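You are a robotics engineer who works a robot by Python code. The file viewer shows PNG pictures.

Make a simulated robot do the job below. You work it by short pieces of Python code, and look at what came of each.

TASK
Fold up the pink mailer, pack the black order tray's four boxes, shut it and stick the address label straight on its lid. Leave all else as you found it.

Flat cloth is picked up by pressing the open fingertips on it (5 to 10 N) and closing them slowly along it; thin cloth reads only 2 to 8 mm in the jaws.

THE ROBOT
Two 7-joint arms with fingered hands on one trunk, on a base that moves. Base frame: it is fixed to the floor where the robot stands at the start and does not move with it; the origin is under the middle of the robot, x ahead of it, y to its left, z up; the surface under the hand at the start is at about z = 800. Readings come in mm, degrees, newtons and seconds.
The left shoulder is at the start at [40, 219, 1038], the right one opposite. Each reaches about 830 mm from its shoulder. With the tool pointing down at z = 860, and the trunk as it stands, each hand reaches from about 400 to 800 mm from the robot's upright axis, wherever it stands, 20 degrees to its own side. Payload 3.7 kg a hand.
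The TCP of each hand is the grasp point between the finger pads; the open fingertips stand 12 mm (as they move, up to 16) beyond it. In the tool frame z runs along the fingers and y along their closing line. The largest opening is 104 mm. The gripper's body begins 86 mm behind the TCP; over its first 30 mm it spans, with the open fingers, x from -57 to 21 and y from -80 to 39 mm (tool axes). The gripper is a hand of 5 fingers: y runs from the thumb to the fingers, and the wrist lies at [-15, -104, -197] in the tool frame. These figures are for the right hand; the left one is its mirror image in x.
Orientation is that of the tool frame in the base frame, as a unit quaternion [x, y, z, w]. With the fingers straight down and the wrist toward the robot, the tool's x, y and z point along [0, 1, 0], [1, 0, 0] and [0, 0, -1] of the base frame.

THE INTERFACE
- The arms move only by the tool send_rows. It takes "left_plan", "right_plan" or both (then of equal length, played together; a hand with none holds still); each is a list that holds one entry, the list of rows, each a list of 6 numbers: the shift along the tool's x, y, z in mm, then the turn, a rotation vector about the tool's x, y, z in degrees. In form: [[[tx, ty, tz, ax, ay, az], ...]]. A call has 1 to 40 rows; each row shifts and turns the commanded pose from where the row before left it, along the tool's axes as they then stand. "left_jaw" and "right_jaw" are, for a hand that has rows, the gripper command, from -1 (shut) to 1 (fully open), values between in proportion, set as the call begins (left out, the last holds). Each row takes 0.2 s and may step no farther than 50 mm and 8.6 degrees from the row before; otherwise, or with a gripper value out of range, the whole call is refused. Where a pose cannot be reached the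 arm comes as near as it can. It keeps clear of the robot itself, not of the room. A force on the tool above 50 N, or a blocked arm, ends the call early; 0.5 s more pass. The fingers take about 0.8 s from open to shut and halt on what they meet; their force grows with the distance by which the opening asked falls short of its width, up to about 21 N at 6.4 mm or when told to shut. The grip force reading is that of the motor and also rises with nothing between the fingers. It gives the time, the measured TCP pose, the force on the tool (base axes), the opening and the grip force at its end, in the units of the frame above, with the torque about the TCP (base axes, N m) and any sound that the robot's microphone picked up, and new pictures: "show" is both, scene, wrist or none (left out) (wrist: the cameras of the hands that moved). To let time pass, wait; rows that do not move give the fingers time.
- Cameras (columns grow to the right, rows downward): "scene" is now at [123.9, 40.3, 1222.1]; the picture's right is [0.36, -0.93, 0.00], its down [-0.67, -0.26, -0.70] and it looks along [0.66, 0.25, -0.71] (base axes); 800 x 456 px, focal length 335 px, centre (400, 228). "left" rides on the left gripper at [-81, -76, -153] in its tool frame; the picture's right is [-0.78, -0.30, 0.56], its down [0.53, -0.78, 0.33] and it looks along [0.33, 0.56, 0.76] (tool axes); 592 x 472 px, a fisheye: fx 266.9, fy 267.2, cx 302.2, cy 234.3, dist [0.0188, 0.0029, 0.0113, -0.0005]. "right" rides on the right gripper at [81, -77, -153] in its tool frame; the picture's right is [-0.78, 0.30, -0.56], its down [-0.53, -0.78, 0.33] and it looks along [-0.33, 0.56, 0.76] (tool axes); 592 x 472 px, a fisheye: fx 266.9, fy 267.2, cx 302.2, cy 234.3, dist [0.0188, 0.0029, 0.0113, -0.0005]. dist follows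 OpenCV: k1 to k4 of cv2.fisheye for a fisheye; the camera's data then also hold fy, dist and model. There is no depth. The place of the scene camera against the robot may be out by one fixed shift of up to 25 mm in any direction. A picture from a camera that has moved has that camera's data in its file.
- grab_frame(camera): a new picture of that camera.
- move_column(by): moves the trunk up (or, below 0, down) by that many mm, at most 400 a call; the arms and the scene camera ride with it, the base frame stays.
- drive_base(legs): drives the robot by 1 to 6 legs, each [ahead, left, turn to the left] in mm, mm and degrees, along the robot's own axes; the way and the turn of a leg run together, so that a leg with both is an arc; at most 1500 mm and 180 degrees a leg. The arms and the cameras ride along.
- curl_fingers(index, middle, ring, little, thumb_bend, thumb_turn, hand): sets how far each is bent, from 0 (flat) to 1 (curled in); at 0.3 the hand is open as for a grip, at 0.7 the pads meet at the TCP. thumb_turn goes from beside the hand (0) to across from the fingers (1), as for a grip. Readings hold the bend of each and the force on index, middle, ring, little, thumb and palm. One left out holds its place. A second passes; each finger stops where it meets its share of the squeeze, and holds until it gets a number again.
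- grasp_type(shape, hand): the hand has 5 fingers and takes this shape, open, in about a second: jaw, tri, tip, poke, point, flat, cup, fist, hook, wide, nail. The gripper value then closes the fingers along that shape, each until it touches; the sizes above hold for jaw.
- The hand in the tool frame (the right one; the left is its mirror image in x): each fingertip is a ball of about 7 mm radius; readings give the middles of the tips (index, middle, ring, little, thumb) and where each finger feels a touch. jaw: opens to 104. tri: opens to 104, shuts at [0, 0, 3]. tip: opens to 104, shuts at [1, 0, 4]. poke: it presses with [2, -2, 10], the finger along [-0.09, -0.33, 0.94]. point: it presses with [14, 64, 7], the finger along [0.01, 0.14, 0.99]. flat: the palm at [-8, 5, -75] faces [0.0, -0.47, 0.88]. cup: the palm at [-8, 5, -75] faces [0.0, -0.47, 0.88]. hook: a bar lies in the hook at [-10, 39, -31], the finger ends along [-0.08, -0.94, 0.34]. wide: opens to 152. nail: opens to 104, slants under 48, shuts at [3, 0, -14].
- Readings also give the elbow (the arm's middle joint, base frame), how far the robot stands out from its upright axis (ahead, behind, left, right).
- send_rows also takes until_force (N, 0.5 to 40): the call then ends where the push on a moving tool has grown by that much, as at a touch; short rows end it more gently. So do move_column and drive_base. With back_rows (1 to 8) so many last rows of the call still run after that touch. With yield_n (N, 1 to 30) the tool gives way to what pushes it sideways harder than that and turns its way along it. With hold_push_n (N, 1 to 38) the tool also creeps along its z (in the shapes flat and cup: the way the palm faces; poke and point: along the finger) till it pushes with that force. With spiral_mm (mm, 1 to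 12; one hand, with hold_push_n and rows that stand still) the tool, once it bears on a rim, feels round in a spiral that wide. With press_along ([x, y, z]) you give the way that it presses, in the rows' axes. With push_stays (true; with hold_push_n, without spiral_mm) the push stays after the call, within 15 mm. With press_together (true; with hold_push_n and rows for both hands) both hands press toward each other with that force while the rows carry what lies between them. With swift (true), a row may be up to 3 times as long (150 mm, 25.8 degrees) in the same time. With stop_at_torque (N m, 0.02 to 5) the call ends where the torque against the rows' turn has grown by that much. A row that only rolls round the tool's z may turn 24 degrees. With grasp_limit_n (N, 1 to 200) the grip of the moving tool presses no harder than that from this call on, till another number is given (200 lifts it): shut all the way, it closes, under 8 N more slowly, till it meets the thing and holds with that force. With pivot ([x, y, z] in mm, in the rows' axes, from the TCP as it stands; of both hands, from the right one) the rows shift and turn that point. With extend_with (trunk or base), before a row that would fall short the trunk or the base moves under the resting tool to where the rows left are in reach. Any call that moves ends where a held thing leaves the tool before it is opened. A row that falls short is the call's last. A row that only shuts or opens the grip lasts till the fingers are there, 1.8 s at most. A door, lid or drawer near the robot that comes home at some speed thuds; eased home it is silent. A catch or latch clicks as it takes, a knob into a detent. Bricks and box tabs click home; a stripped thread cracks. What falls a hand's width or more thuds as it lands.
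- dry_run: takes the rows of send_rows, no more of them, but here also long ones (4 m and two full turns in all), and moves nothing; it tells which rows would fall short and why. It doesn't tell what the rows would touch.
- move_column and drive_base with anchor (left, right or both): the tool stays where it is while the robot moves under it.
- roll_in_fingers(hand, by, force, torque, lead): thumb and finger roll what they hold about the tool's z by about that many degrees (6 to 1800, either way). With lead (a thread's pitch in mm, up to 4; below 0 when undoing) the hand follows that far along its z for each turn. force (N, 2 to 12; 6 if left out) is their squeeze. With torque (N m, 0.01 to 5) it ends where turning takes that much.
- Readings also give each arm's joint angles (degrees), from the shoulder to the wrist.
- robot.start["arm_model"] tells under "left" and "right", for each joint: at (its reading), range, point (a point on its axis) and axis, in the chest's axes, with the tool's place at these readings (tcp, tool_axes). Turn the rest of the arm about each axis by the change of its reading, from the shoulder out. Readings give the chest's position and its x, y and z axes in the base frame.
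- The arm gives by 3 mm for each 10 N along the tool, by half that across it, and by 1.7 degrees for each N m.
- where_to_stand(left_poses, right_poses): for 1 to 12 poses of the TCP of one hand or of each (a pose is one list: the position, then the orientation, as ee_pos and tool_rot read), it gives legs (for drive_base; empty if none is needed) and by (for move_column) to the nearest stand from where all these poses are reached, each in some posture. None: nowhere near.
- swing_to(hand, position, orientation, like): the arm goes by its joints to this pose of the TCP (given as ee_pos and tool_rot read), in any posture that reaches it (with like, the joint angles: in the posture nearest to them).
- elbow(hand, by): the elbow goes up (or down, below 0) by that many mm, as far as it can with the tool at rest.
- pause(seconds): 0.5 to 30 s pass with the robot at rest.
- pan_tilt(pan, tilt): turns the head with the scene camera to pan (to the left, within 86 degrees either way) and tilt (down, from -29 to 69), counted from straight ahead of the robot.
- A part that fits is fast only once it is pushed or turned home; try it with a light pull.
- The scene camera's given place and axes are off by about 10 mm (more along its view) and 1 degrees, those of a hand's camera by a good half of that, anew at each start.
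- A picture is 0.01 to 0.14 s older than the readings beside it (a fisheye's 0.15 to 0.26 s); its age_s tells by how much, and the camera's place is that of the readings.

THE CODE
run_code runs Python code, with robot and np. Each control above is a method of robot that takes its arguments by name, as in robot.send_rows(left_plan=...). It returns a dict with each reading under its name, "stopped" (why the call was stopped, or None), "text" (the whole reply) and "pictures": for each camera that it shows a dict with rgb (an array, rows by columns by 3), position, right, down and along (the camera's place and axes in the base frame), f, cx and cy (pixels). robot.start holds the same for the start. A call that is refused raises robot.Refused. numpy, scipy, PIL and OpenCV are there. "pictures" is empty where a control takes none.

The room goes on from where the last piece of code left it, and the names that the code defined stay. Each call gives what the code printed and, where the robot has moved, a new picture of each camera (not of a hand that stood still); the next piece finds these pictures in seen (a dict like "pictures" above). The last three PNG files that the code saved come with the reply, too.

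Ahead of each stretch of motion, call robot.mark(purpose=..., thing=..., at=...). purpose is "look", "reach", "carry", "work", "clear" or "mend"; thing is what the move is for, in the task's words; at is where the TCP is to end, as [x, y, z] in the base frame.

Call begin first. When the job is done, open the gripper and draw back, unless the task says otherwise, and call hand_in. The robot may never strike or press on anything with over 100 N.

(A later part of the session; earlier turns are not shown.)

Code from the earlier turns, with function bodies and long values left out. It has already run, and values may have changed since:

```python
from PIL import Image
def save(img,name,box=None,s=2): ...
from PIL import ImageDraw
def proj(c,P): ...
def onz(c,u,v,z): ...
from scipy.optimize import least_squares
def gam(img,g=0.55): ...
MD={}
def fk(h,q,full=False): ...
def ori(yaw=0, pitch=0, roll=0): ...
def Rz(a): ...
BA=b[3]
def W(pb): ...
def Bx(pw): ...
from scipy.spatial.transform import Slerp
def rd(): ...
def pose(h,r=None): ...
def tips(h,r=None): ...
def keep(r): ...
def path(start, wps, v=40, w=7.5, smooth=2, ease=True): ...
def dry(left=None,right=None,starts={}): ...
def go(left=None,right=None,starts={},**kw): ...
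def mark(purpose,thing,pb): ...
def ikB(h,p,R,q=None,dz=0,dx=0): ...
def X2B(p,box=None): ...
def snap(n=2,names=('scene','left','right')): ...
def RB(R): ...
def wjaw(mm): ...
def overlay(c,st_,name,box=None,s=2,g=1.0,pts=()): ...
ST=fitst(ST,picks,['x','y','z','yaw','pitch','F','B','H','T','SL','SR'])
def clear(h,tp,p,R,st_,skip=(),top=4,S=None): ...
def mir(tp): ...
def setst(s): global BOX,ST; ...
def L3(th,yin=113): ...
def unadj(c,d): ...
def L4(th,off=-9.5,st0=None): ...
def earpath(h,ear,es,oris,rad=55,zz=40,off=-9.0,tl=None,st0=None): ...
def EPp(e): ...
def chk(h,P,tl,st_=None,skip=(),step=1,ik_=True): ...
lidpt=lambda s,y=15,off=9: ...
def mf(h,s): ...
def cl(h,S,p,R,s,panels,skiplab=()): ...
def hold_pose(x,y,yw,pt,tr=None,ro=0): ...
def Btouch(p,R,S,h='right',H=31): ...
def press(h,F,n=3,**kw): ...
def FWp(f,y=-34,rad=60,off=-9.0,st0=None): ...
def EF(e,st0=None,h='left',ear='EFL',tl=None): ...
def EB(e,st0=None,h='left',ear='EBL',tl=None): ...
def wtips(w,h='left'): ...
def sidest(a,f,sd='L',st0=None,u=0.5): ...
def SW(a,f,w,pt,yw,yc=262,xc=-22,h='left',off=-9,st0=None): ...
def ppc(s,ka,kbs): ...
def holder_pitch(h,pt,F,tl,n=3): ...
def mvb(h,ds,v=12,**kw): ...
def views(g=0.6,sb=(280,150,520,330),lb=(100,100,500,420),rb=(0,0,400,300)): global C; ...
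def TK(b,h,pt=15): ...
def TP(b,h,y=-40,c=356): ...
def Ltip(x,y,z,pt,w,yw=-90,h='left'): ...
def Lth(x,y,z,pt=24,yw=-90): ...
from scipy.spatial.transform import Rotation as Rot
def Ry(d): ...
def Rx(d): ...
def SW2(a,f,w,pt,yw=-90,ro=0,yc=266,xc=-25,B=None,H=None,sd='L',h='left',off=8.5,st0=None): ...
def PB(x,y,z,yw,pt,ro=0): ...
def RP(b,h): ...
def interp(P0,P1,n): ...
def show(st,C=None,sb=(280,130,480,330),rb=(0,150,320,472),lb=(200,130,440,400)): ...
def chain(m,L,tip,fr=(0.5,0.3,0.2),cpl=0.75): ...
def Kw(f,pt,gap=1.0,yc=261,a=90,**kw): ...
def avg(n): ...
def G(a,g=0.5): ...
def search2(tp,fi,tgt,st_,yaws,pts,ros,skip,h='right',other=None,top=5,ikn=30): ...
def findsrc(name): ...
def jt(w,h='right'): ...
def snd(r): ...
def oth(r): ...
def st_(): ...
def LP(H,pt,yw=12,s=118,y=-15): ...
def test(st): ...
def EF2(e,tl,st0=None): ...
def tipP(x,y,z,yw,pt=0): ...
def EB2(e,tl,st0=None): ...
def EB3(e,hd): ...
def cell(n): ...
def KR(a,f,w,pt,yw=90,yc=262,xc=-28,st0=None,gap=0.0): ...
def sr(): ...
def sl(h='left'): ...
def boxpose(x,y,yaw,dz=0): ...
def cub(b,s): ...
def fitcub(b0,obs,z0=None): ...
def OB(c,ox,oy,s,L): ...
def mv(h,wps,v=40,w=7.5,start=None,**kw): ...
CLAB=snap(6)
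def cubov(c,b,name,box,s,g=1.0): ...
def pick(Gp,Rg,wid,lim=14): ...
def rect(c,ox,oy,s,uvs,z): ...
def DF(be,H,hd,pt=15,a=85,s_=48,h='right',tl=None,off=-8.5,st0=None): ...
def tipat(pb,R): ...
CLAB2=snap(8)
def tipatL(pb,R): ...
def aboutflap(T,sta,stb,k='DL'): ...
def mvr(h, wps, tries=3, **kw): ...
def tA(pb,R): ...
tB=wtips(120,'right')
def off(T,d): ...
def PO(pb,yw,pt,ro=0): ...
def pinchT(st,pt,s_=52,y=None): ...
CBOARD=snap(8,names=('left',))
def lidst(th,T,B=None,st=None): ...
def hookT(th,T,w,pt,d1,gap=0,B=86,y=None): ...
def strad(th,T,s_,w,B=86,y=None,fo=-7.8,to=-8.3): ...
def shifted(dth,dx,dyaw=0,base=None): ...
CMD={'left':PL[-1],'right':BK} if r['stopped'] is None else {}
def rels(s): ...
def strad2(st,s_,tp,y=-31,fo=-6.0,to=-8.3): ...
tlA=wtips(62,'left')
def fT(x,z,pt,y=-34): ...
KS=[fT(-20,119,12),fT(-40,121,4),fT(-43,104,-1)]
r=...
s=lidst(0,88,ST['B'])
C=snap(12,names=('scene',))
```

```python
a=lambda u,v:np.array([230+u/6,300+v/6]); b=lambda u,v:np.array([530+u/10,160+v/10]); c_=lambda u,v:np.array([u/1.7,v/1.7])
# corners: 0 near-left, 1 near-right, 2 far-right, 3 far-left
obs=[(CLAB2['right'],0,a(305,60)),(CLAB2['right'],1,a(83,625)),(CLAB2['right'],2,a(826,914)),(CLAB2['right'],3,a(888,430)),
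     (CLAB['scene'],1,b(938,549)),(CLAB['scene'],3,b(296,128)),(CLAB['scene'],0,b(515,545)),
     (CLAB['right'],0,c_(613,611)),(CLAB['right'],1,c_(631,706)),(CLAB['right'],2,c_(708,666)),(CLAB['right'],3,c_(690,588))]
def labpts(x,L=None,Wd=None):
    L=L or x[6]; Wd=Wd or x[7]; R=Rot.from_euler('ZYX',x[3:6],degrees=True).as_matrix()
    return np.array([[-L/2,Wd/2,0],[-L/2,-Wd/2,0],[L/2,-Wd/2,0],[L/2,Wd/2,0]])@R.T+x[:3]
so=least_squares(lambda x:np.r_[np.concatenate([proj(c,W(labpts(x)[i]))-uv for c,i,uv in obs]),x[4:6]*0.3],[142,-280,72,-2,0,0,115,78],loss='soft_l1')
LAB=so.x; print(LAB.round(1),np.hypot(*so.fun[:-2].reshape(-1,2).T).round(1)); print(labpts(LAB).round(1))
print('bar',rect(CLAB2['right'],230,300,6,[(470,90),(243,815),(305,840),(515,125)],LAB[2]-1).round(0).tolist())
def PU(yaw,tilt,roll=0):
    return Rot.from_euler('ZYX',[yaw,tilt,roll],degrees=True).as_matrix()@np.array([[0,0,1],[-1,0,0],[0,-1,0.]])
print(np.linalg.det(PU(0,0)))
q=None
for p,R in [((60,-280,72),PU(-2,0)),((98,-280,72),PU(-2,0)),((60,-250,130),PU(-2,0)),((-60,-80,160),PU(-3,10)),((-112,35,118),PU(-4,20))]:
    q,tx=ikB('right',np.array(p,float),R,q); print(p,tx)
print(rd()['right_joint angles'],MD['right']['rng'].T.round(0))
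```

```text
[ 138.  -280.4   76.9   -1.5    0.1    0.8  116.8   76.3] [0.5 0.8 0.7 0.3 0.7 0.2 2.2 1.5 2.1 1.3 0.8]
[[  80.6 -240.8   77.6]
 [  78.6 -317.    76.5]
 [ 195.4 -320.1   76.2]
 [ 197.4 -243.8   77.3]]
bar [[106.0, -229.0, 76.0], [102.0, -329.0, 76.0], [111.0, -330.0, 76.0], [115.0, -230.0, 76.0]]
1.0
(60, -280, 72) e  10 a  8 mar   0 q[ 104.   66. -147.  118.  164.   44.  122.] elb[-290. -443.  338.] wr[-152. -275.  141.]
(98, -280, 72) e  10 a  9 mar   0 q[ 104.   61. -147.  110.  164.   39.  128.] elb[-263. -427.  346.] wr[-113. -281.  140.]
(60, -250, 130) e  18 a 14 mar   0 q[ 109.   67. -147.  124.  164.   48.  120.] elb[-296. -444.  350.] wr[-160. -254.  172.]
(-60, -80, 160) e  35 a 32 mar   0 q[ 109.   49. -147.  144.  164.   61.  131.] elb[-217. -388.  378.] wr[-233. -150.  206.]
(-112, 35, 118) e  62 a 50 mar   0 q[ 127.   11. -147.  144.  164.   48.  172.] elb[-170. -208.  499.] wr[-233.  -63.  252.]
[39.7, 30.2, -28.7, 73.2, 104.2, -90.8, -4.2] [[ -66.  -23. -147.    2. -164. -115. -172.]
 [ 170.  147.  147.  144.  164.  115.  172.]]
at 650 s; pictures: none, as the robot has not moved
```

```python
pR,RR=pose('right'); print(pR.round(0))
t30=wtips(30,'right')
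Rm=Slerp([0,1],Rot.from_matrix([RR,PU(-1.5,0)]))
wR=[(pR+[14,-30,22],RR),(np.array([20,-150,125.]),Rm(0.3).as_matrix()),(np.array([25,-240,110.]),Rm(0.72).as_matrix()),(np.array([45,-279,80.]),PU(-1.5,0)),(np.array([90,-279,77.]),PU(-1.5,0))]
wR2=[(np.array([60,-275,110.]),PU(-2,0)),(np.array([-60,-80,160.]),PU(-3,10)),(np.array([-112,35,118.]),PU(-4,20))]
P=path((pR,RR),wR+wR2,v=45,w=8); q=None
for i,T in enumerate(P):
    q,tx=ikB('right',*T,q)
    if i%2==0: print(T[0].round(0),tx)
dry(right=P);
```

```text
[-27. -54.  57.]
[-19. -70.  69.] e   0 a  0 mar  28 q[ 45.  36. -39.  71. 113. -87.  -7.] elb[-228. -330.  147.] wr[  56. -259.  161.]
[  -5. -100.   90.] e   0 a  0 mar  27 q[ 42.  37. -30.  69. 116. -88.   0.] elb[-243. -339.  139.] wr[  48. -306.  158.]
[   5. -120.  104.] e   0 a  0 mar  29 q[ 33.  36. -17.  71. 114. -86.  12.] elb[-269. -338.  115.] wr[  23. -340.  143.]
[  15. -140.  118.] e   0 a  0 mar  33 q[ 25.  34.  -4.  76. 111. -82.  25.] elb[-297. -332.   91.] wr[  -8. -362.  134.]
[  21. -160.  123.] e   0 a  0 mar  38 q[ 17.  31.   6.  83. 107. -77.  38.] elb[-330. -320.   68.] wr[ -47. -374.  122.]
[  22. -180.  120.] e   0 a  0 mar  45 q[  9.  27.  14.  91. 102. -70.  52.] elb[-367. -305.   48.] wr[ -88. -374.  110.]
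[  23. -200.  117.] e   0 a  0 mar  45 q[  2.  24.  19.  99.  96. -62.  67.] elb[-401. -293.   36.] wr[-126. -366.  107.]
[  24. -219.  113.] e   0 a  0 mar  37 q[ -5.  24.  20. 107.  86. -53.  87.] elb[-432. -290.   33.] wr[-156. -352.  112.]
[  25. -238.  110.] e   0 a  0 mar  29 q[ -6.  18.  24. 115.  69. -54. 109.] elb[-442. -260.   22.] wr[-177. -332.  126.]
[  31. -252.  101.] e   0 a  0 mar  24 q[ -1.   5.  28. 120.  48. -64. 124.] elb[-417. -193.    6.] wr[-182. -306.  141.]
[  38. -265.   91.] e   0 a  0 mar  18 q[  5.  -5.  30. 123.  30. -74. 137.] elb[-383. -141.    8.] wr[-175. -281.  160.]
[  46. -277.   81.] e   0 a  0 mar  11 q[ 13. -12.  32. 123.  12. -82. 146.] elb[-340. -100.   22.] wr[-154. -261.  181.]
[  68. -274.  100.] e   0 a  0 mar   9 q[ 20. -14.  31. 121.   5. -85. 148.] elb[-306.  -91.   37.] wr[-128. -253.  205.]
[  20. -211.  127.] e   0 a  0 mar   5 q[ 14. -18.  18. 135.  -5. -95. 156.] elb[-334.  -64.   33.] wr[-170. -188.  242.]
[ -25. -136.  146.] e   0 a  0 mar   0 q[   9.  -23.   -2.  143.  -22. -104.  164.] elb[-362.  -32.   38.] wr[-207. -113.  274.]
[-68. -61. 153.] e   6 a  3 mar   0 q[   8.  -23.  -24.  144.  -38. -115.  172.] elb[-369.  -25.   39.] wr[-233.  -42.  299.]
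[-103.   16.  125.] e  26 a 13 mar   0 q[  -2.  -23.  -37.  144.  -42. -115.  172.] elb[-422.  -21.   35.] wr[-264.   -4.  282.]
dry: right hand would fall short: row 29, 30, 31, 32, 33, 34 (row 29: the arm would meet the robot's body; short by 33.0 mm and 1.0 degrees; the last pose is in reach with the trunk moved by 100.0 mm; with extend_with the robot looks for a place from which the rows are in reach)
right fingertips at the last pose, as now bent (base frame): [[362.0, 326.0, 858.0], [366.0, 342.0, 856.0], [366.0, 359.0, 856.0], [352.0, 378.0, 867.0], [407.0, 322.0, 984.0]]
at 650 s; pictures: scene
```

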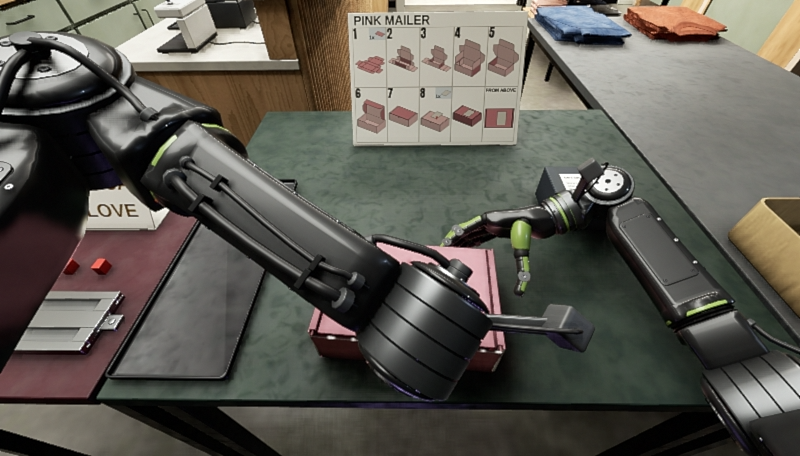

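```python
def labT(c,yaw,tilt,psi,gp,roll=0):
    # hand pose for a label with its far edge's middle at c, tipped by tilt; gp = pinch point from the near edge's middle
    Rl=Rot.from_euler('ZYX',[yaw,tilt,roll],degrees=True).as_matrix(); R=Rl@PU(psi,0)
    return (np.array(c,float)+Rl@np.array([-117+gp[0],gp[1],0])-R@np.array([0,0,4.]),R)
far=labpts(LAB)[2:].mean(0)
for psi in (0,30,45,60,75):
    G0=labT(far,-1.5,0,psi,(12,-10)); Rm=Slerp([0,1],Rot.from_matrix([RR,G0[1]]))
    w=[(pR+[14,-30,22],RR),(np.array([20,-170,125.]),Rm(0.35).as_matrix()),(G0[0]+[-50,-10,5],G0[1]),G0]
    P=path((pR,RR),w,v=45,w=8); q=None
    for T in P: q,tx=ikB('right',*T,q)
    print(psi,'disp',tx)
    for bx,by in ((-71,53),(20,53),(60,0)):
        G1=labT([bx+55,by-23,80],-4,20,psi,(12,-10)); P2=path(G0,[(G0[0]+[-30,20,70],G0[1]),(G1[0]+[0,0,40],G1[1]),G1],v=45,w=8); q2=q
        for T in P2: q2,tx=ikB('right',*T,q2)
        print('    box',bx,by,tx)
Cs=snap(1,names=('scene',))['scene']; print([Bx(onz(Cs,u,v,799.6+z)).round(0) for u,v,z in [(728,232,0),(800,285,0),(755,200,90),(800,215,90)]])
```

```text
0 disp e   0 a  0 mar  10 q[ 21. -13.  34. 114.   7. -80. 145.] elb[-300.  -97.   38.] wr[-110. -269.  181.]
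    box -71 53 e  26 a 15 mar   0 q[  -6.  -23.  -41.  144.  -44. -114.  172.] elb[-444.  -20.   35.] wr[-275.    5.  274.]
    box 20 53 e  30 a 15 mar   0 q[  10.  -23.  -25.  131.  -30. -112.  172.] elb[-360.  -24.   41.] wr[-185.   -2.  276.]
    box 60 0 e  18 a  9 mar   0 q[  18.  -23.  -14.  125.  -27. -112.  172.] elb[-322.  -28.   52.] wr[-140.  -33.  282.]
30 disp e   0 a  0 mar  29 q[ 17.  17.  26. 100.  49. -86. 137.] elb[-324. -259.   40.] wr[ -93. -372.  181.]
    box -71 53 e  20 a  2 mar   0 q[  -2.  -23.  -27.  144.  -14. -115.  170.] elb[-422.  -24.   33.] wr[-245.  -34.  267.]
    box 20 53 e   1 a  1 mar   0 q[  13.  -23.  -13.  132.   -5. -115.  168.] elb[-347.  -28.   43.] wr[-166.  -51.  274.]
    box 60 0 e   2 a  1 mar   0 q[  20.  -11.   -5.  127.   11. -115.  172.] elb[-302.  -94.   37.] wr[-127. -104.  272.]
45 disp e   0 a  0 mar  41 q[ 16.  52.  -5.  88.  90. -62. 131.] elb[-356. -406.  139.] wr[ -65. -417.  181.]
    box -71 53 e  17 a  3 mar   0 q[   3.   -8.  -12.  144.   24. -115.  172.] elb[-393. -105.   10.] wr[-221.  -99.  248.]
    box 20 53 e   1 a  1 mar   0 q[  17.   -9.   -8.  129.   25. -115.  172.] elb[-318. -105.   29.] wr[-142.  -97.  263.]
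    box 60 0 e   0 a  0 mar   0 q[  23.   -2.    0.  122.   34. -115.  169.] elb[-286. -145.   38.] wr[-101. -150.  266.]
60 disp e   0 a  0 mar  41 q[ 29.  53. -15.  72. 102. -74. 111.] elb[-316. -407.  161.] wr[ -27. -453.  181.]
    box -71 53 e  11 a  8 mar   0 q[ 123.   45. -147.  134.  122.   -5.  172.] elb[-224. -373.  433.] wr[-161. -153.  250.]
    box 20 53 e   0 a  0 mar   0 q[ 123.   35. -147.  122.  137.   -2.  164.] elb[-196. -331.  452.] wr[-107. -135.  253.]
    box 60 0 e   0 a  0 mar   0 q[ 102.   55. -119.  113.  113.  -28.  172.] elb[-234. -407.  353.] wr[ -67. -188.  253.]
75 disp e   0 a  0 mar  27 q[ 47.  50. -31.  50. 108. -88.  92.] elb[-261. -393.  191.] wr[  20. -478.  181.]
    box -71 53 e   0 a  0 mar   0 q[  99.   59. -121.  132.  105.  -23.  172.] elb[-250. -419.  340.] wr[-155. -161.  237.]
    box 20 53 e   0 a  0 mar  14 q[ 84.  54. -99. 112. 117. -37. 158.] elb[-225. -400.  297.] wr[ -64. -161.  237.]
    box 60 0 e   0 a  0 mar  24 q[ 69.  56. -78. 102. 118. -53. 148.] elb[-244. -407.  256.] wr[ -24. -214.  237.]
[array([ 114., -569.,   -0.]), array([  -9., -608.,   -0.]), array([ 106., -548.,   90.]), array([  68., -595.,   90.])]
at 650 s; pictures: none, as the robot has not moved
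```

```python
rng=np.random.default_rng(0); mR=MD['right']['rng']
def gik(h,T,n=14,top=2):
    m=MD[h]['rng']; out=[]
    for i in range(n):
        q,tx=ikB(h,*T,m[:,0]+(m[:,1]-m[:,0])*rng.uniform(0.15,0.85,7))
        if tx.startswith('e   0 a  0'):
            mar=min((q-m[:,0]).min(),(m[:,1]-q).min()); out.append((round(mar),np.sign(q[5]),tx))
    res=[]
    for sg in (-1,1):
        o=sorted([x for x in out if x[1]==sg],reverse=True)
        if o: res.append(o[0][2][11:])
    return res
def PD(yaw,pitch): return ori(yaw,pitch,0)
def labT2(c,yaw,tilt,Rh,gp,roll=0):
    Rl=Rot.from_euler('ZYX',[yaw,tilt,roll],degrees=True).as_matrix(); R=Rl@Rh
    return (np.array(c,float)+Rl@np.array([-117+gp[0],gp[1],0])-R@np.array([0,0,4.]),R)
for nm,Rh in [('PU0',PU(0,0)),('PU30',PU(30,0)),('PU60',PU(60,0)),('PD30/65',PD(30,65)),('PD45/65',PD(45,65))]:
    print(nm)
    for t in gik('right',labT2(far,-1.5,0,Rh,(12,-10))): print('   disp',t)
    for t in gik('right',labT2([-16,30,80],-4,22,Rh,(12,-10))): print('   box ',t)
for psi in (30,45):
    for t in gik('right',labT2([-16,30,80],-4,27,PD(psi,90),(12,-10))): print(psi,'aligned box ',t)
```

```text
PU0
   disp mar  30 q[  67.   72.  -91.  114.   19.  -45. -103.] elb[-319. -452.  275.] wr[-110. -269.  181.]
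   disp mar   8 q[  10.   48.  -13.  114. -156.   60.   33.] elb[-369. -388.  112.] wr[-110. -269.  181.]
   box  mar   9 q[ 109.    7. -110.  135.   67.  -86.  -45.] elb[-126. -177.  416.] wr[-260.   52.  292.]
   box  mar   9 q[ 107.    8. -109.  135. -113.   88.  134.] elb[-123. -181.  406.] wr[-260.   52.  292.]
PU30
   disp mar  26 q[ 19.  13.  30. 100.  45. -89. 134.] elb[-312. -239.   38.] wr[ -93. -372.  181.]
   disp mar  44 q[ 67.  78. -90. 100. -85.  17. -16.] elb[-350. -463.  289.] wr[ -93. -372.  181.]
PU60
   disp mar  41 q[ 29.  53. -14.  72. 101. -74. 111.] elb[-316. -405.  159.] wr[ -27. -453.  181.]
   disp mar  62 q[ 65.  69. -82.  72. -38.  53. -84.] elb[-307. -446.  268.] wr[ -27. -453.  181.]
   box  mar   4 q[-56. 138.  34. 140.  29. -12. -90.] elb[-218. -362.  443.] wr[-192. -135.  259.]
   box  mar   4 q[  62.   59.  -75.  140. -111.   50.   33.] elb[-267. -418.  240.] wr[-192. -135.  259.]
PD30/65
   disp mar  40 q[ 12.  17.  30.  82. 105. -59. -84.] elb[-348. -257.   31.] wr[-101. -410.   67.]
   disp mar  62 q[ 39.  70. -72.  82.  56.  47.  18.] elb[-344. -448.  227.] wr[-101. -411.   67.]
PD45/65
   disp mar  38 q[ 22.  23.  28.  65. 110. -77. -88.] elb[-304. -289.   61.] wr[ -63. -456.   67.]
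   disp mar  59 q[ 23.  56. -31.  65.  -0.  56.  61.] elb[-339. -413.  157.] wr[ -63. -456.   67.]
30 aligned box  mar   6 q[-34.  -1. -21. 138.  53.  -7. -50.] elb[-591. -146.   49.] wr[-314.  -73.  110.]
30 aligned box  mar   6 q[-13.  31. -46. 138. 102.  35. -87.] elb[-477. -309.   47.] wr[-314.  -73.  110.]
45 aligned box  mar   9 q[-28.  11. -16. 135.  98. -12. -73.] elb[-556. -211.   36.] wr[-285. -115.   94.]
45 aligned box  mar   9 q[-26.  17. -20. 135. -69.   5.  96.] elb[-543. -242.   38.] wr[-285. -115.   94.]
at 650 s; pictures: none, as the robot has not moved
```

```python
pL,RL=pose('left'); CMD['left']=None
WL1=[off((pL,RL),[0,0,14]),PO([-62,0,135],-18,-2)]
mark('clear','lid of the mailer',WL1[-1][0])
r=mv('left',WL1,v=14,w=6)
sr(); sl()
r=keep(robot.pause(seconds=1.0))
C=snap(6)
s=lidst(0,88,90); s.update(x=-72,yaw=-4)
overlay(C['scene'],s,'a.png',box=(300,220,520,380),s=4.4,g=0.8)
overlay(C['left'],s,'b.png',box=(150,100,500,390),s=2.8,g=0.8)
overlay(C['right'],s,'c.png',box=(100,90,380,400),s=3,g=0.8)
```

```text
None [] w 120.3 FR [0.2 0.4 0.5] [0.0, 0.0, 0.0, 0.0, 0.0, 0.0] [[81.1, -53.2, 56.6], [86.7, -56.9, 41.9], [1.2, -160.4, 64.7]] [0.27, 0.26, 0.25, 0.21, 0.04, 0.98] FL [0.3 0.4 0.5] [0.0, 0.0, 0.1, 0.0, 0.0, 0.0]
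L [-62.2  -0.7 134.5] w 61.9 [[-27.7, -17.6, 129.4], [-22.8, -2.2, 128.9], [-16.7, 13.9, 133.2], [-99.6, 11.8, 132.8]] []
at 652 s; pictures: scene, left, a.png, b.png, c.png
```

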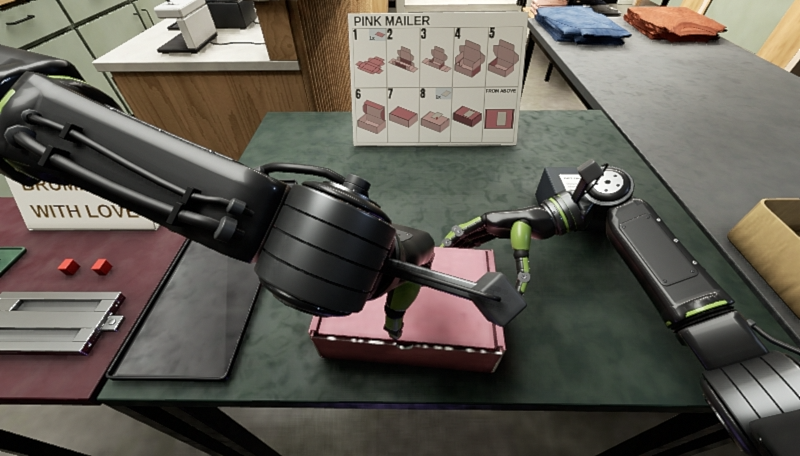

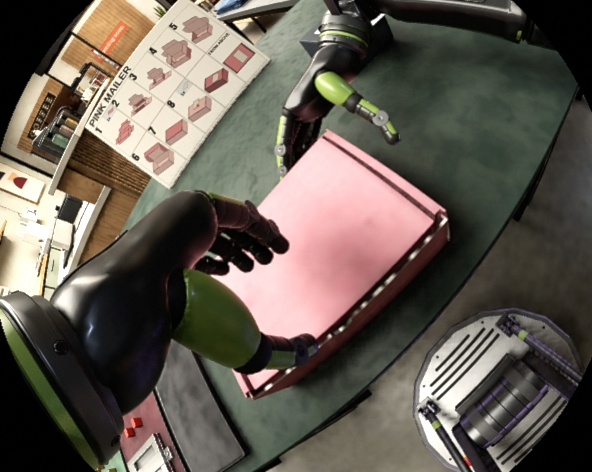

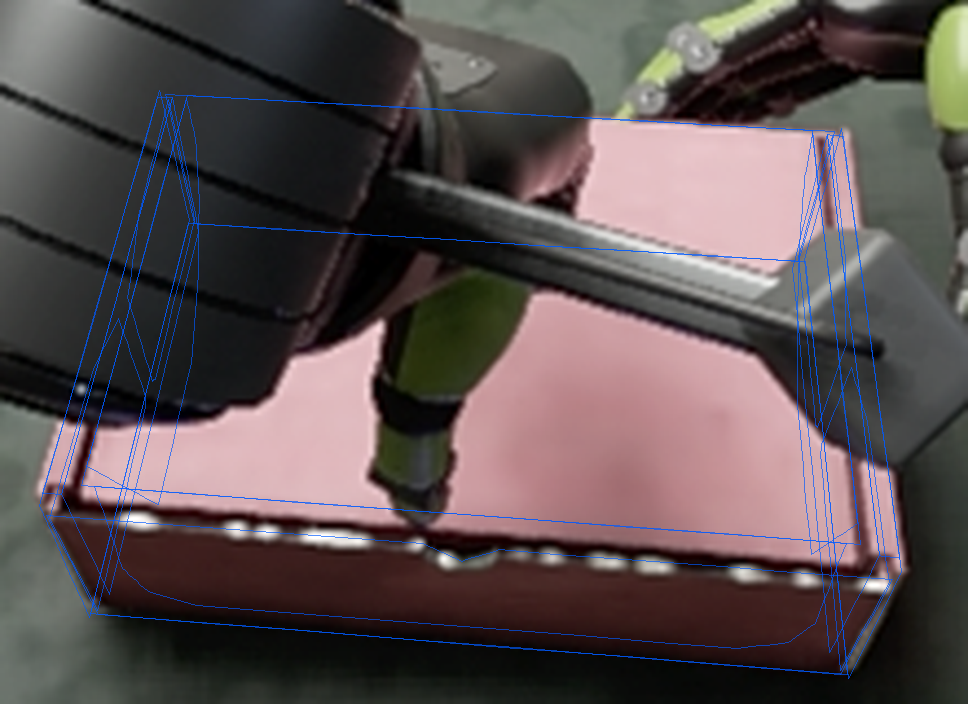

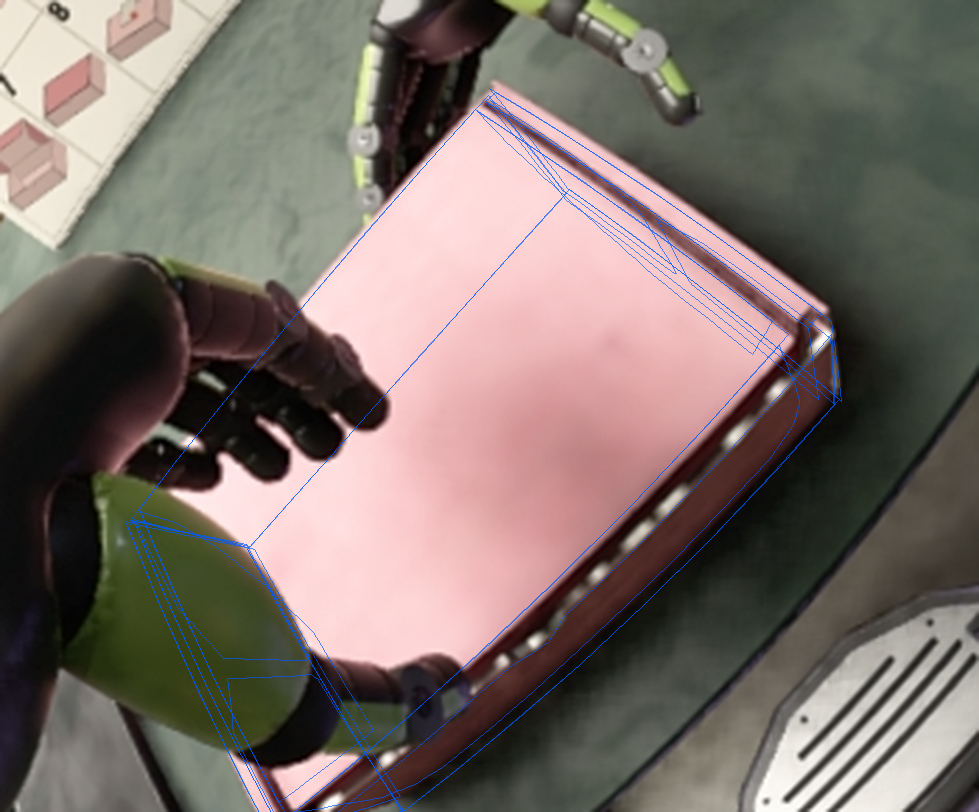

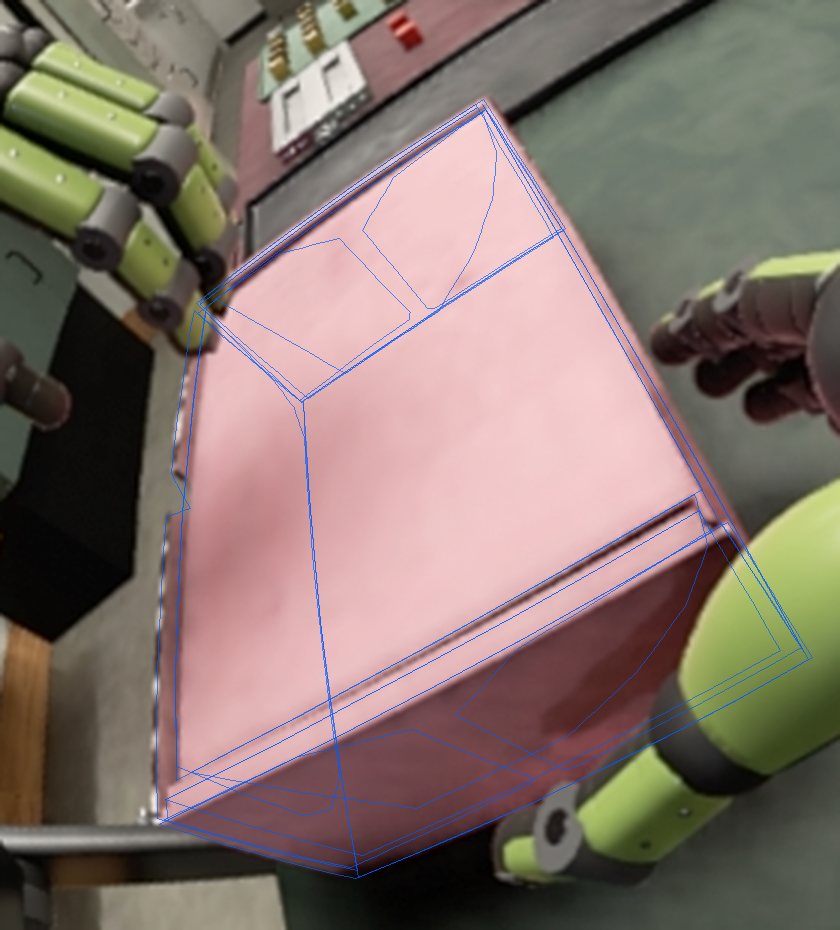

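```python
s=lidst(-1.5,88,90.5); s.update(x=-72,y=52.5,yaw=-4.2); setst(s)
print(findsrc('ik')[-1][1][:900])
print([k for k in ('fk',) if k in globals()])
print(findsrc('fk')[-1][1])
```

```text
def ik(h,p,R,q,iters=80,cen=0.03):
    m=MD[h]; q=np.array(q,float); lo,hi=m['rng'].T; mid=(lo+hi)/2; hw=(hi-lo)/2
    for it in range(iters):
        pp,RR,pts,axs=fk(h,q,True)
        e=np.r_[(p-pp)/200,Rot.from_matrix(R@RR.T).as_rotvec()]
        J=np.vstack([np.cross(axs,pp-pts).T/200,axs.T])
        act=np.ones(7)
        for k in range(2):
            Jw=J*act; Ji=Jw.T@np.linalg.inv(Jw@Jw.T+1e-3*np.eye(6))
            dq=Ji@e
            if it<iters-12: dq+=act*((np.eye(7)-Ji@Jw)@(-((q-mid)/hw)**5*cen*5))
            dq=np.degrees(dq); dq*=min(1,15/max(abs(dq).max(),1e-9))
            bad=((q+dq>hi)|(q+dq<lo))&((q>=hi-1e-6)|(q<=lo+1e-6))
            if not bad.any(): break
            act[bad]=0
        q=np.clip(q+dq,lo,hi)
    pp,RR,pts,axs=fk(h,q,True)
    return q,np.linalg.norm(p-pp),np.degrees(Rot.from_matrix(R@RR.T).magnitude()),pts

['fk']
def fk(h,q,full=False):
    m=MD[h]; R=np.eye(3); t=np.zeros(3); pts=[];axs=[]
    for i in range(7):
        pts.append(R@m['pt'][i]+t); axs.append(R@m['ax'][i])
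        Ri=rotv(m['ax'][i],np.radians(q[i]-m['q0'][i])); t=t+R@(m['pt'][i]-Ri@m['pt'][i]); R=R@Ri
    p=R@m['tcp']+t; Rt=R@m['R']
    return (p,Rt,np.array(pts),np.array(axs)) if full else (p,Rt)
at 652 s; pictures: none, as the robot has not moved
```

```python
def fkB(h,q):
    r=rd(); Cc=np.array(r['chest axes']).T; cp=np.array(r['chest position']); p,R=fk(h,q); return Bx(Cc@p+cp),Rz(BA).T@Cc@R
far=labpts(LAB)[2:].mean(0)
G0=labT2(far,-1.5,0,PU(0,0),(13,-4)); print(G0[0])
pR,RR=pose('right'); qa=np.array(rd()['right_joint angles'])
Ta=(np.array([0,-120,110.]),RR); qa,_=ikB('right',*Ta,qa)
Tb=(G0[0]+[-55,0,25],G0[1]); qb,tx=ikB('right',*Tb,[67,72,-91,114,19,-45,-103]); print(qa.round(0),tx)
Rs=[fkB('right',qa+(qb-qa)*t)[1] for t in np.linspace(0,1,7)]
print('total turn',sum(np.degrees(Rot.from_matrix(a.T@b).magnitude()) for a,b in zip(Rs,Rs[1:])).round(0),[fkB('right',qa+(qb-qa)*t)[0].round(0).tolist() for t in np.linspace(0,1,7)])
ps=[[0,-120,110],[30,-160,150],[55,-200,185],[65,-235,200],[60,-262,185],[48,-278,145],Tb[0]]
wR=[(pR+[14,-28,20],RR)]+[(np.array(p,float),R) for p,R in zip(ps,Rs)]; wR[-1]=Tb
PRr=path((pR,RR),wR,v=40,w=8.2); print(len(PRr)); q=None
for i,T in enumerate(PRr):
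    q,tx=ikB('right',*T,q)
    if i%2==0 or i==len(PRr)-1: print(T[0].round(0),clear('right',tB if i<3 else t30,*T,ST,[],1),tx)
dry(right=PRr);
```

```text
[  88.3 -283.1   76.8]
[ 53.  39. -41.  63. 118. -94.  -9.] e   0 a  0 mar  17 q[  55.   80.  -78.  127.   18.  -50. -103.] elb[-363. -464.  283.] wr[-164. -263.  206.]
total turn 194.0 [[0.0, -120.0, 110.0], [4.0, -170.0, 45.0], [17.0, -237.0, 8.0], [34.0, -297.0, 6.0], [49.0, -328.0, 29.0], [52.0, -323.0, 65.0], [33.0, -283.0, 102.0]]
27
[-19. -68.  68.] [(12.1, 'B', 'i3')] e   0 a  0 mar  28 q[ 45.  35. -39.  70. 113. -87.  -7.] elb[-228. -328.  147.] wr[  57. -258.  160.]
[   2. -122.  112.] [(44.5, 'SR', 'm3')] e   0 a  0 mar  22 q[ 55.  40. -43.  64. 119. -93. -10.] elb[-213. -348.  190.] wr[  77. -307.  212.]
[  18. -144.  134.] [(63.8, 'SR', 'i3')] e   0 a  0 mar  24 q[ 67.  44. -55.  66. 116. -91. -16.] elb[-203. -363.  238.] wr[  81. -302.  278.]
[  33. -165.  154.] [(86.7, 'disp', 'l3')] e   0 a  0 mar  26 q[ 78.  46. -65.  70. 113. -89. -22.] elb[-199. -372.  281.] wr[  77. -289.  335.]
[  46. -185.  172.] [(97.0, 'label', 'r3')] e   0 a  0 mar  27 q[ 87.  47. -74.  73. 108. -88. -29.] elb[-198. -375.  317.] wr[  69. -270.  378.]
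[  56. -205.  187.] [(104.5, 'label', 'm3')] e   0 a  0 mar  29 q[ 94.  48. -81.  78. 102. -86. -36.] elb[-203. -379.  342.] wr[  53. -251.  406.]
[  61. -222.  195.] [(105.2, 'label', 'm3')] e   0 a  0 mar  30 q[ 98.  50. -85.  85.  95. -85. -43.] elb[-211. -386.  354.] wr[  32. -233.  416.]
[  64. -239.  198.] [(100.9, 'label', 'i3')] e   0 a  0 mar  32 q[ 99.  53. -86.  94.  87. -83. -50.] elb[-223. -396.  357.] wr[   5. -219.  413.]
[  62. -252.  190.] [(90.4, 'label', 'i3')] e   0 a  0 mar  33 q[ 97.  57. -86. 103.  77. -82. -58.] elb[-238. -409.  347.] wr[ -26. -211.  392.]
[  58. -264.  180.] [(78.7, 'label', 'm2')] e   0 a  0 mar  32 q[ 91.  61. -84. 112.  66. -80. -67.] elb[-257. -424.  329.] wr[ -59. -210.  362.]
[  53. -272.  160.] [(58.5, 'label', 'm2')] e   0 a  0 mar  24 q[ 82.  66. -80. 120.  54. -76. -78.] elb[-282. -437.  304.] wr[ -91. -215.  322.]
[  46. -279.  140.] [(45.1, 'label', 'm3')] e   0 a  0 mar  19 q[ 69.  71. -75. 125.  41. -70. -89.] elb[-313. -449.  284.] wr[-121. -228.  279.]
[  39. -281.  118.] [(36.6, 'label', 'm3')] e   0 a  0 mar  17 q[ 57.  76. -72. 127.  29. -60. -99.] elb[-345. -459.  276.] wr[-147. -245.  237.]
[  33. -283.  102.] [(37.7, 'label', 'm3')] e   0 a  0 mar  17 q[  48.   79.  -70.  127.   19.  -51. -105.] elb[-366. -464.  276.] wr[-164. -263.  206.]
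dry: every row is in reach
right fingertips at the last pose, as now bent (base frame): [[484.0, -14.0, 837.0], [488.0, 2.0, 836.0], [488.0, 18.0, 835.0], [471.0, 38.0, 839.0], [484.0, -8.0, 971.0]]
at 652 s; pictures: scene
```

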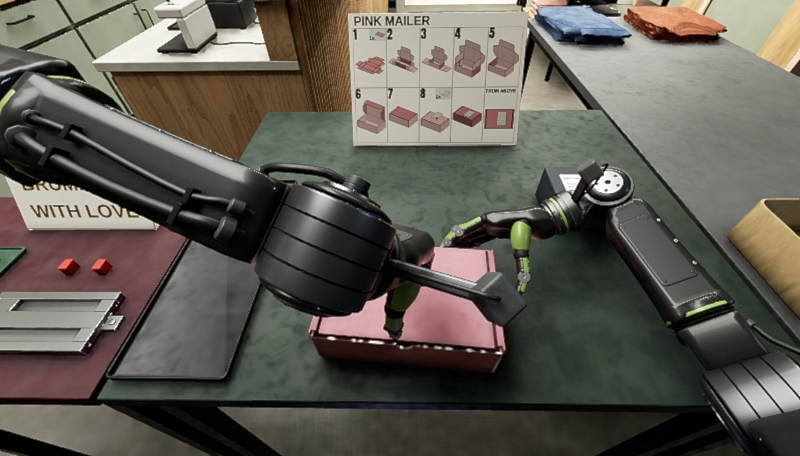

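```python
Tb=(G0[0]+[-42,0,3],G0[1])
ps=[[0,-120,105],[25,-160,130],[42,-200,145],[50,-235,150],[48,-262,138],[42,-278,112],Tb[0]]
wR=[(np.array(p,float),R) for p,R in zip(ps,Rs)]; wR[-1]=Tb
P1=path((pR,RR),[(pR+[14,-28,18],RR),wR[0]],v=30); P2=path(P1[-1],wR[1:],v=40,w=8.2)
print(min(clear('right',tB,*T,ST,[],1)[0] for T in P1),min(clear('right',t30,*T,ST,[],1)[0] for T in P2),min(clear('right',tB,*T,ST,[],1)[0] for T in P2[:5]))
WAIT=PO([48,62,150],-90,0)
PLw=path(CMD['left'],[PO([-15,35,152],-52,-1),WAIT],v=14,w=7)
mark('reach','address label',G0[0])
r=go(left=PLw[:len(P1)],right=P1,starts={'left':CMD['left']},left_jaw=wjaw(40)); print(r['stopped'],oth(r))
if r['stopped'] is None:
    r=go(left=PLw[len(P1):],right=P2,starts={'left':PLw[len(P1)-1],'right':P1[-1]},right_jaw=wjaw(34)); print(r['stopped'],oth(r))
    CMD={'left':PLw[-1],'right':P2[-1]} if r['stopped'] is None else {}
print(pose('right')[0].round(1),r['right_joint angles'],Bx(r['right_elbow']).round(0),tips('right').round(1).tolist())
C=snap(6)
def labov(c,P,name,box=None,s=2,g=1.0,pts=()):
    im=Image.fromarray(gam(c['rgb'],g)); box=box or (0,0,im.width,im.height); im=im.crop(box); im=im.resize((int(im.width*s),int(im.height*s)),Image.LANCZOS); D=ImageDraw.Draw(im,'RGBA')
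    for Q in P:
        Q=np.r_[Q,Q[:1]]; qq=np.concatenate([np.linspace(a,b,8) for a,b in zip(Q,Q[1:])]); D.line([tuple(x) for x in (proj(c,W(qq))-box[:2])*s],fill=(0,90,255,200),width=1)
    for p_ in pts:
        u,v=(proj(c,W(p_))-box[:2])*s; D.ellipse([u-4,v-4,u+4,v+4],outline=(255,255,0,255))
    im.save(name)
labov(C['scene'],[labpts(LAB)],'a.png',(480,130,720,330),4,pts=tips('right'))
labov(C['right'],[labpts(LAB)],'b.png',None,1.8,pts=tips('right'))
labov(C['left'],[labpts(LAB)],'c.png',None,1.8,pts=tips('right'))
```

```text
(10.0, 'B', 'i3') (23.4, 'table', 'm1') (44.8, 'SR', 'm3')
None []
None []
[  47.4 -282.5   81.1] [42.5, 76.1, -66.0, 122.9, 16.9, -49.6, -106.2] [-359. -456.  261.] [[50.9, -288.2, 57.3], [50.9, -271.6, 57.9], [47.7, -256.0, 56.7], [36.3, -239.0, 54.2], [50.7, -282.4, 106.2]]
at 660 s; pictures: scene, right, left, a.png, b.png, c.png
```

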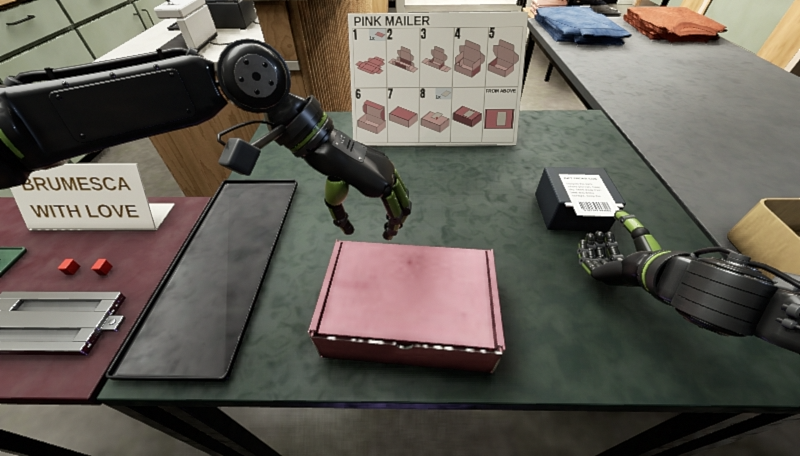

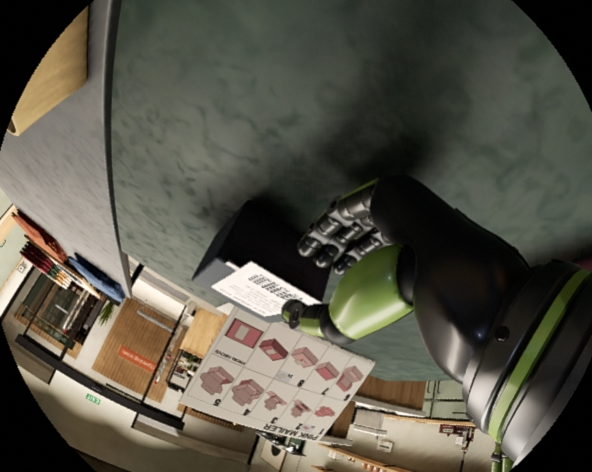

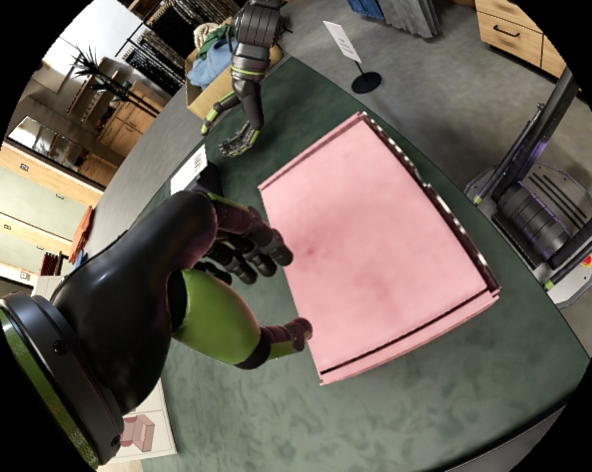

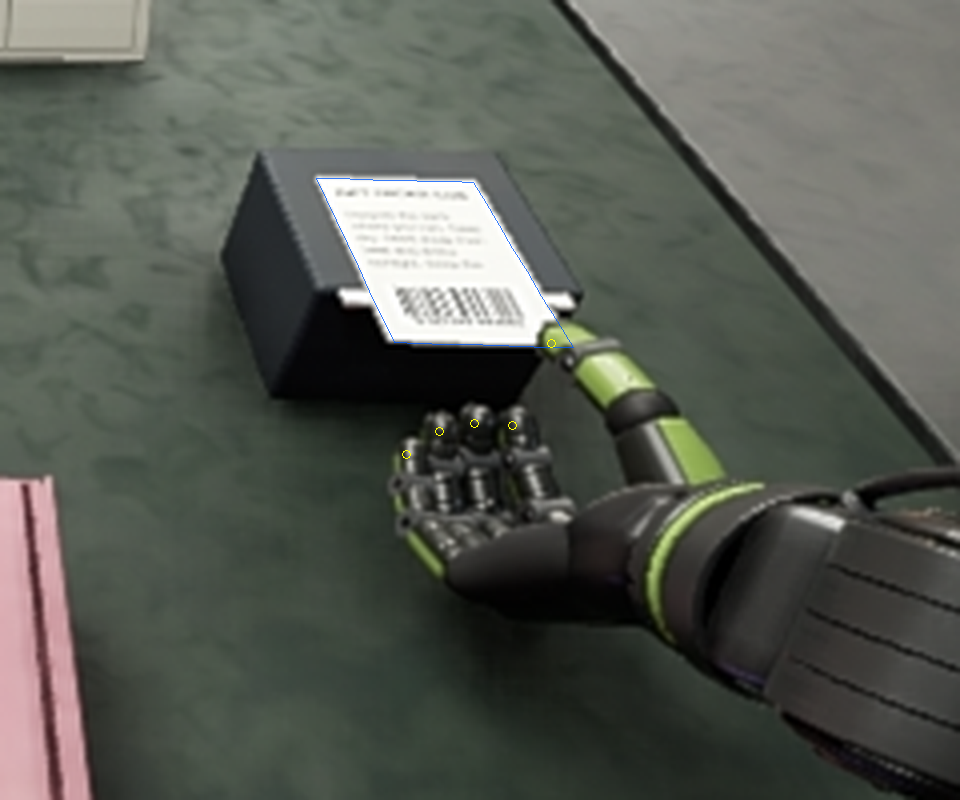

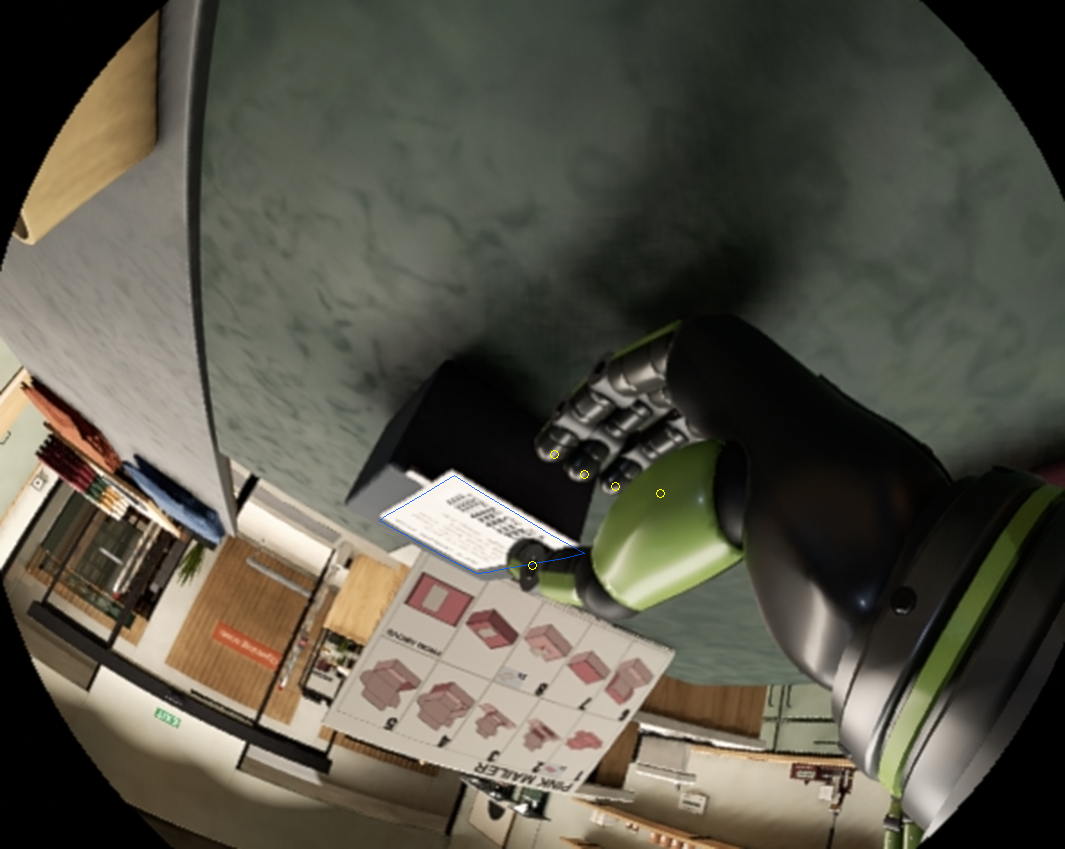

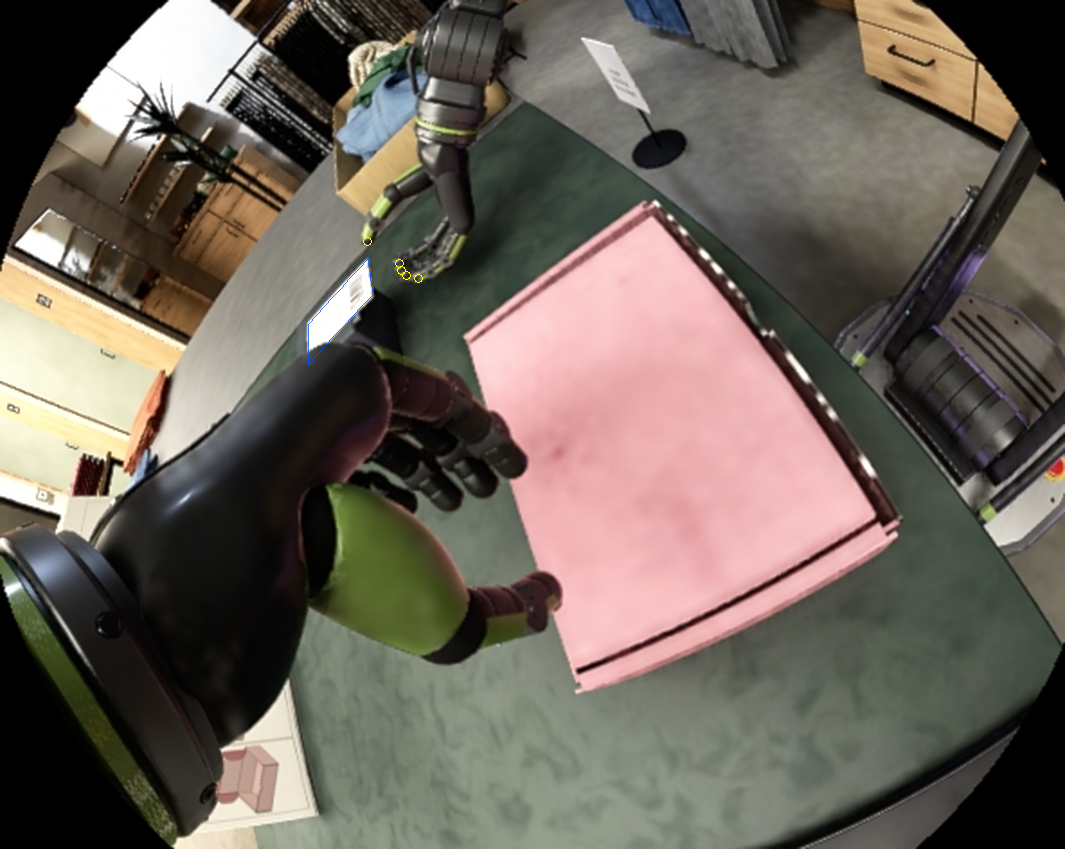

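```python
save(C['right']['rgb'],'a.png',(200,250,340,330),7)
overlay(C['scene'],None,'b.png',box=(300,230,520,380),s=4.6)
overlay(C['left'],None,'c.png',box=(245,100,515,395),s=3.4)
```

```text
at 660 s; pictures: a.png, b.png, c.png
```

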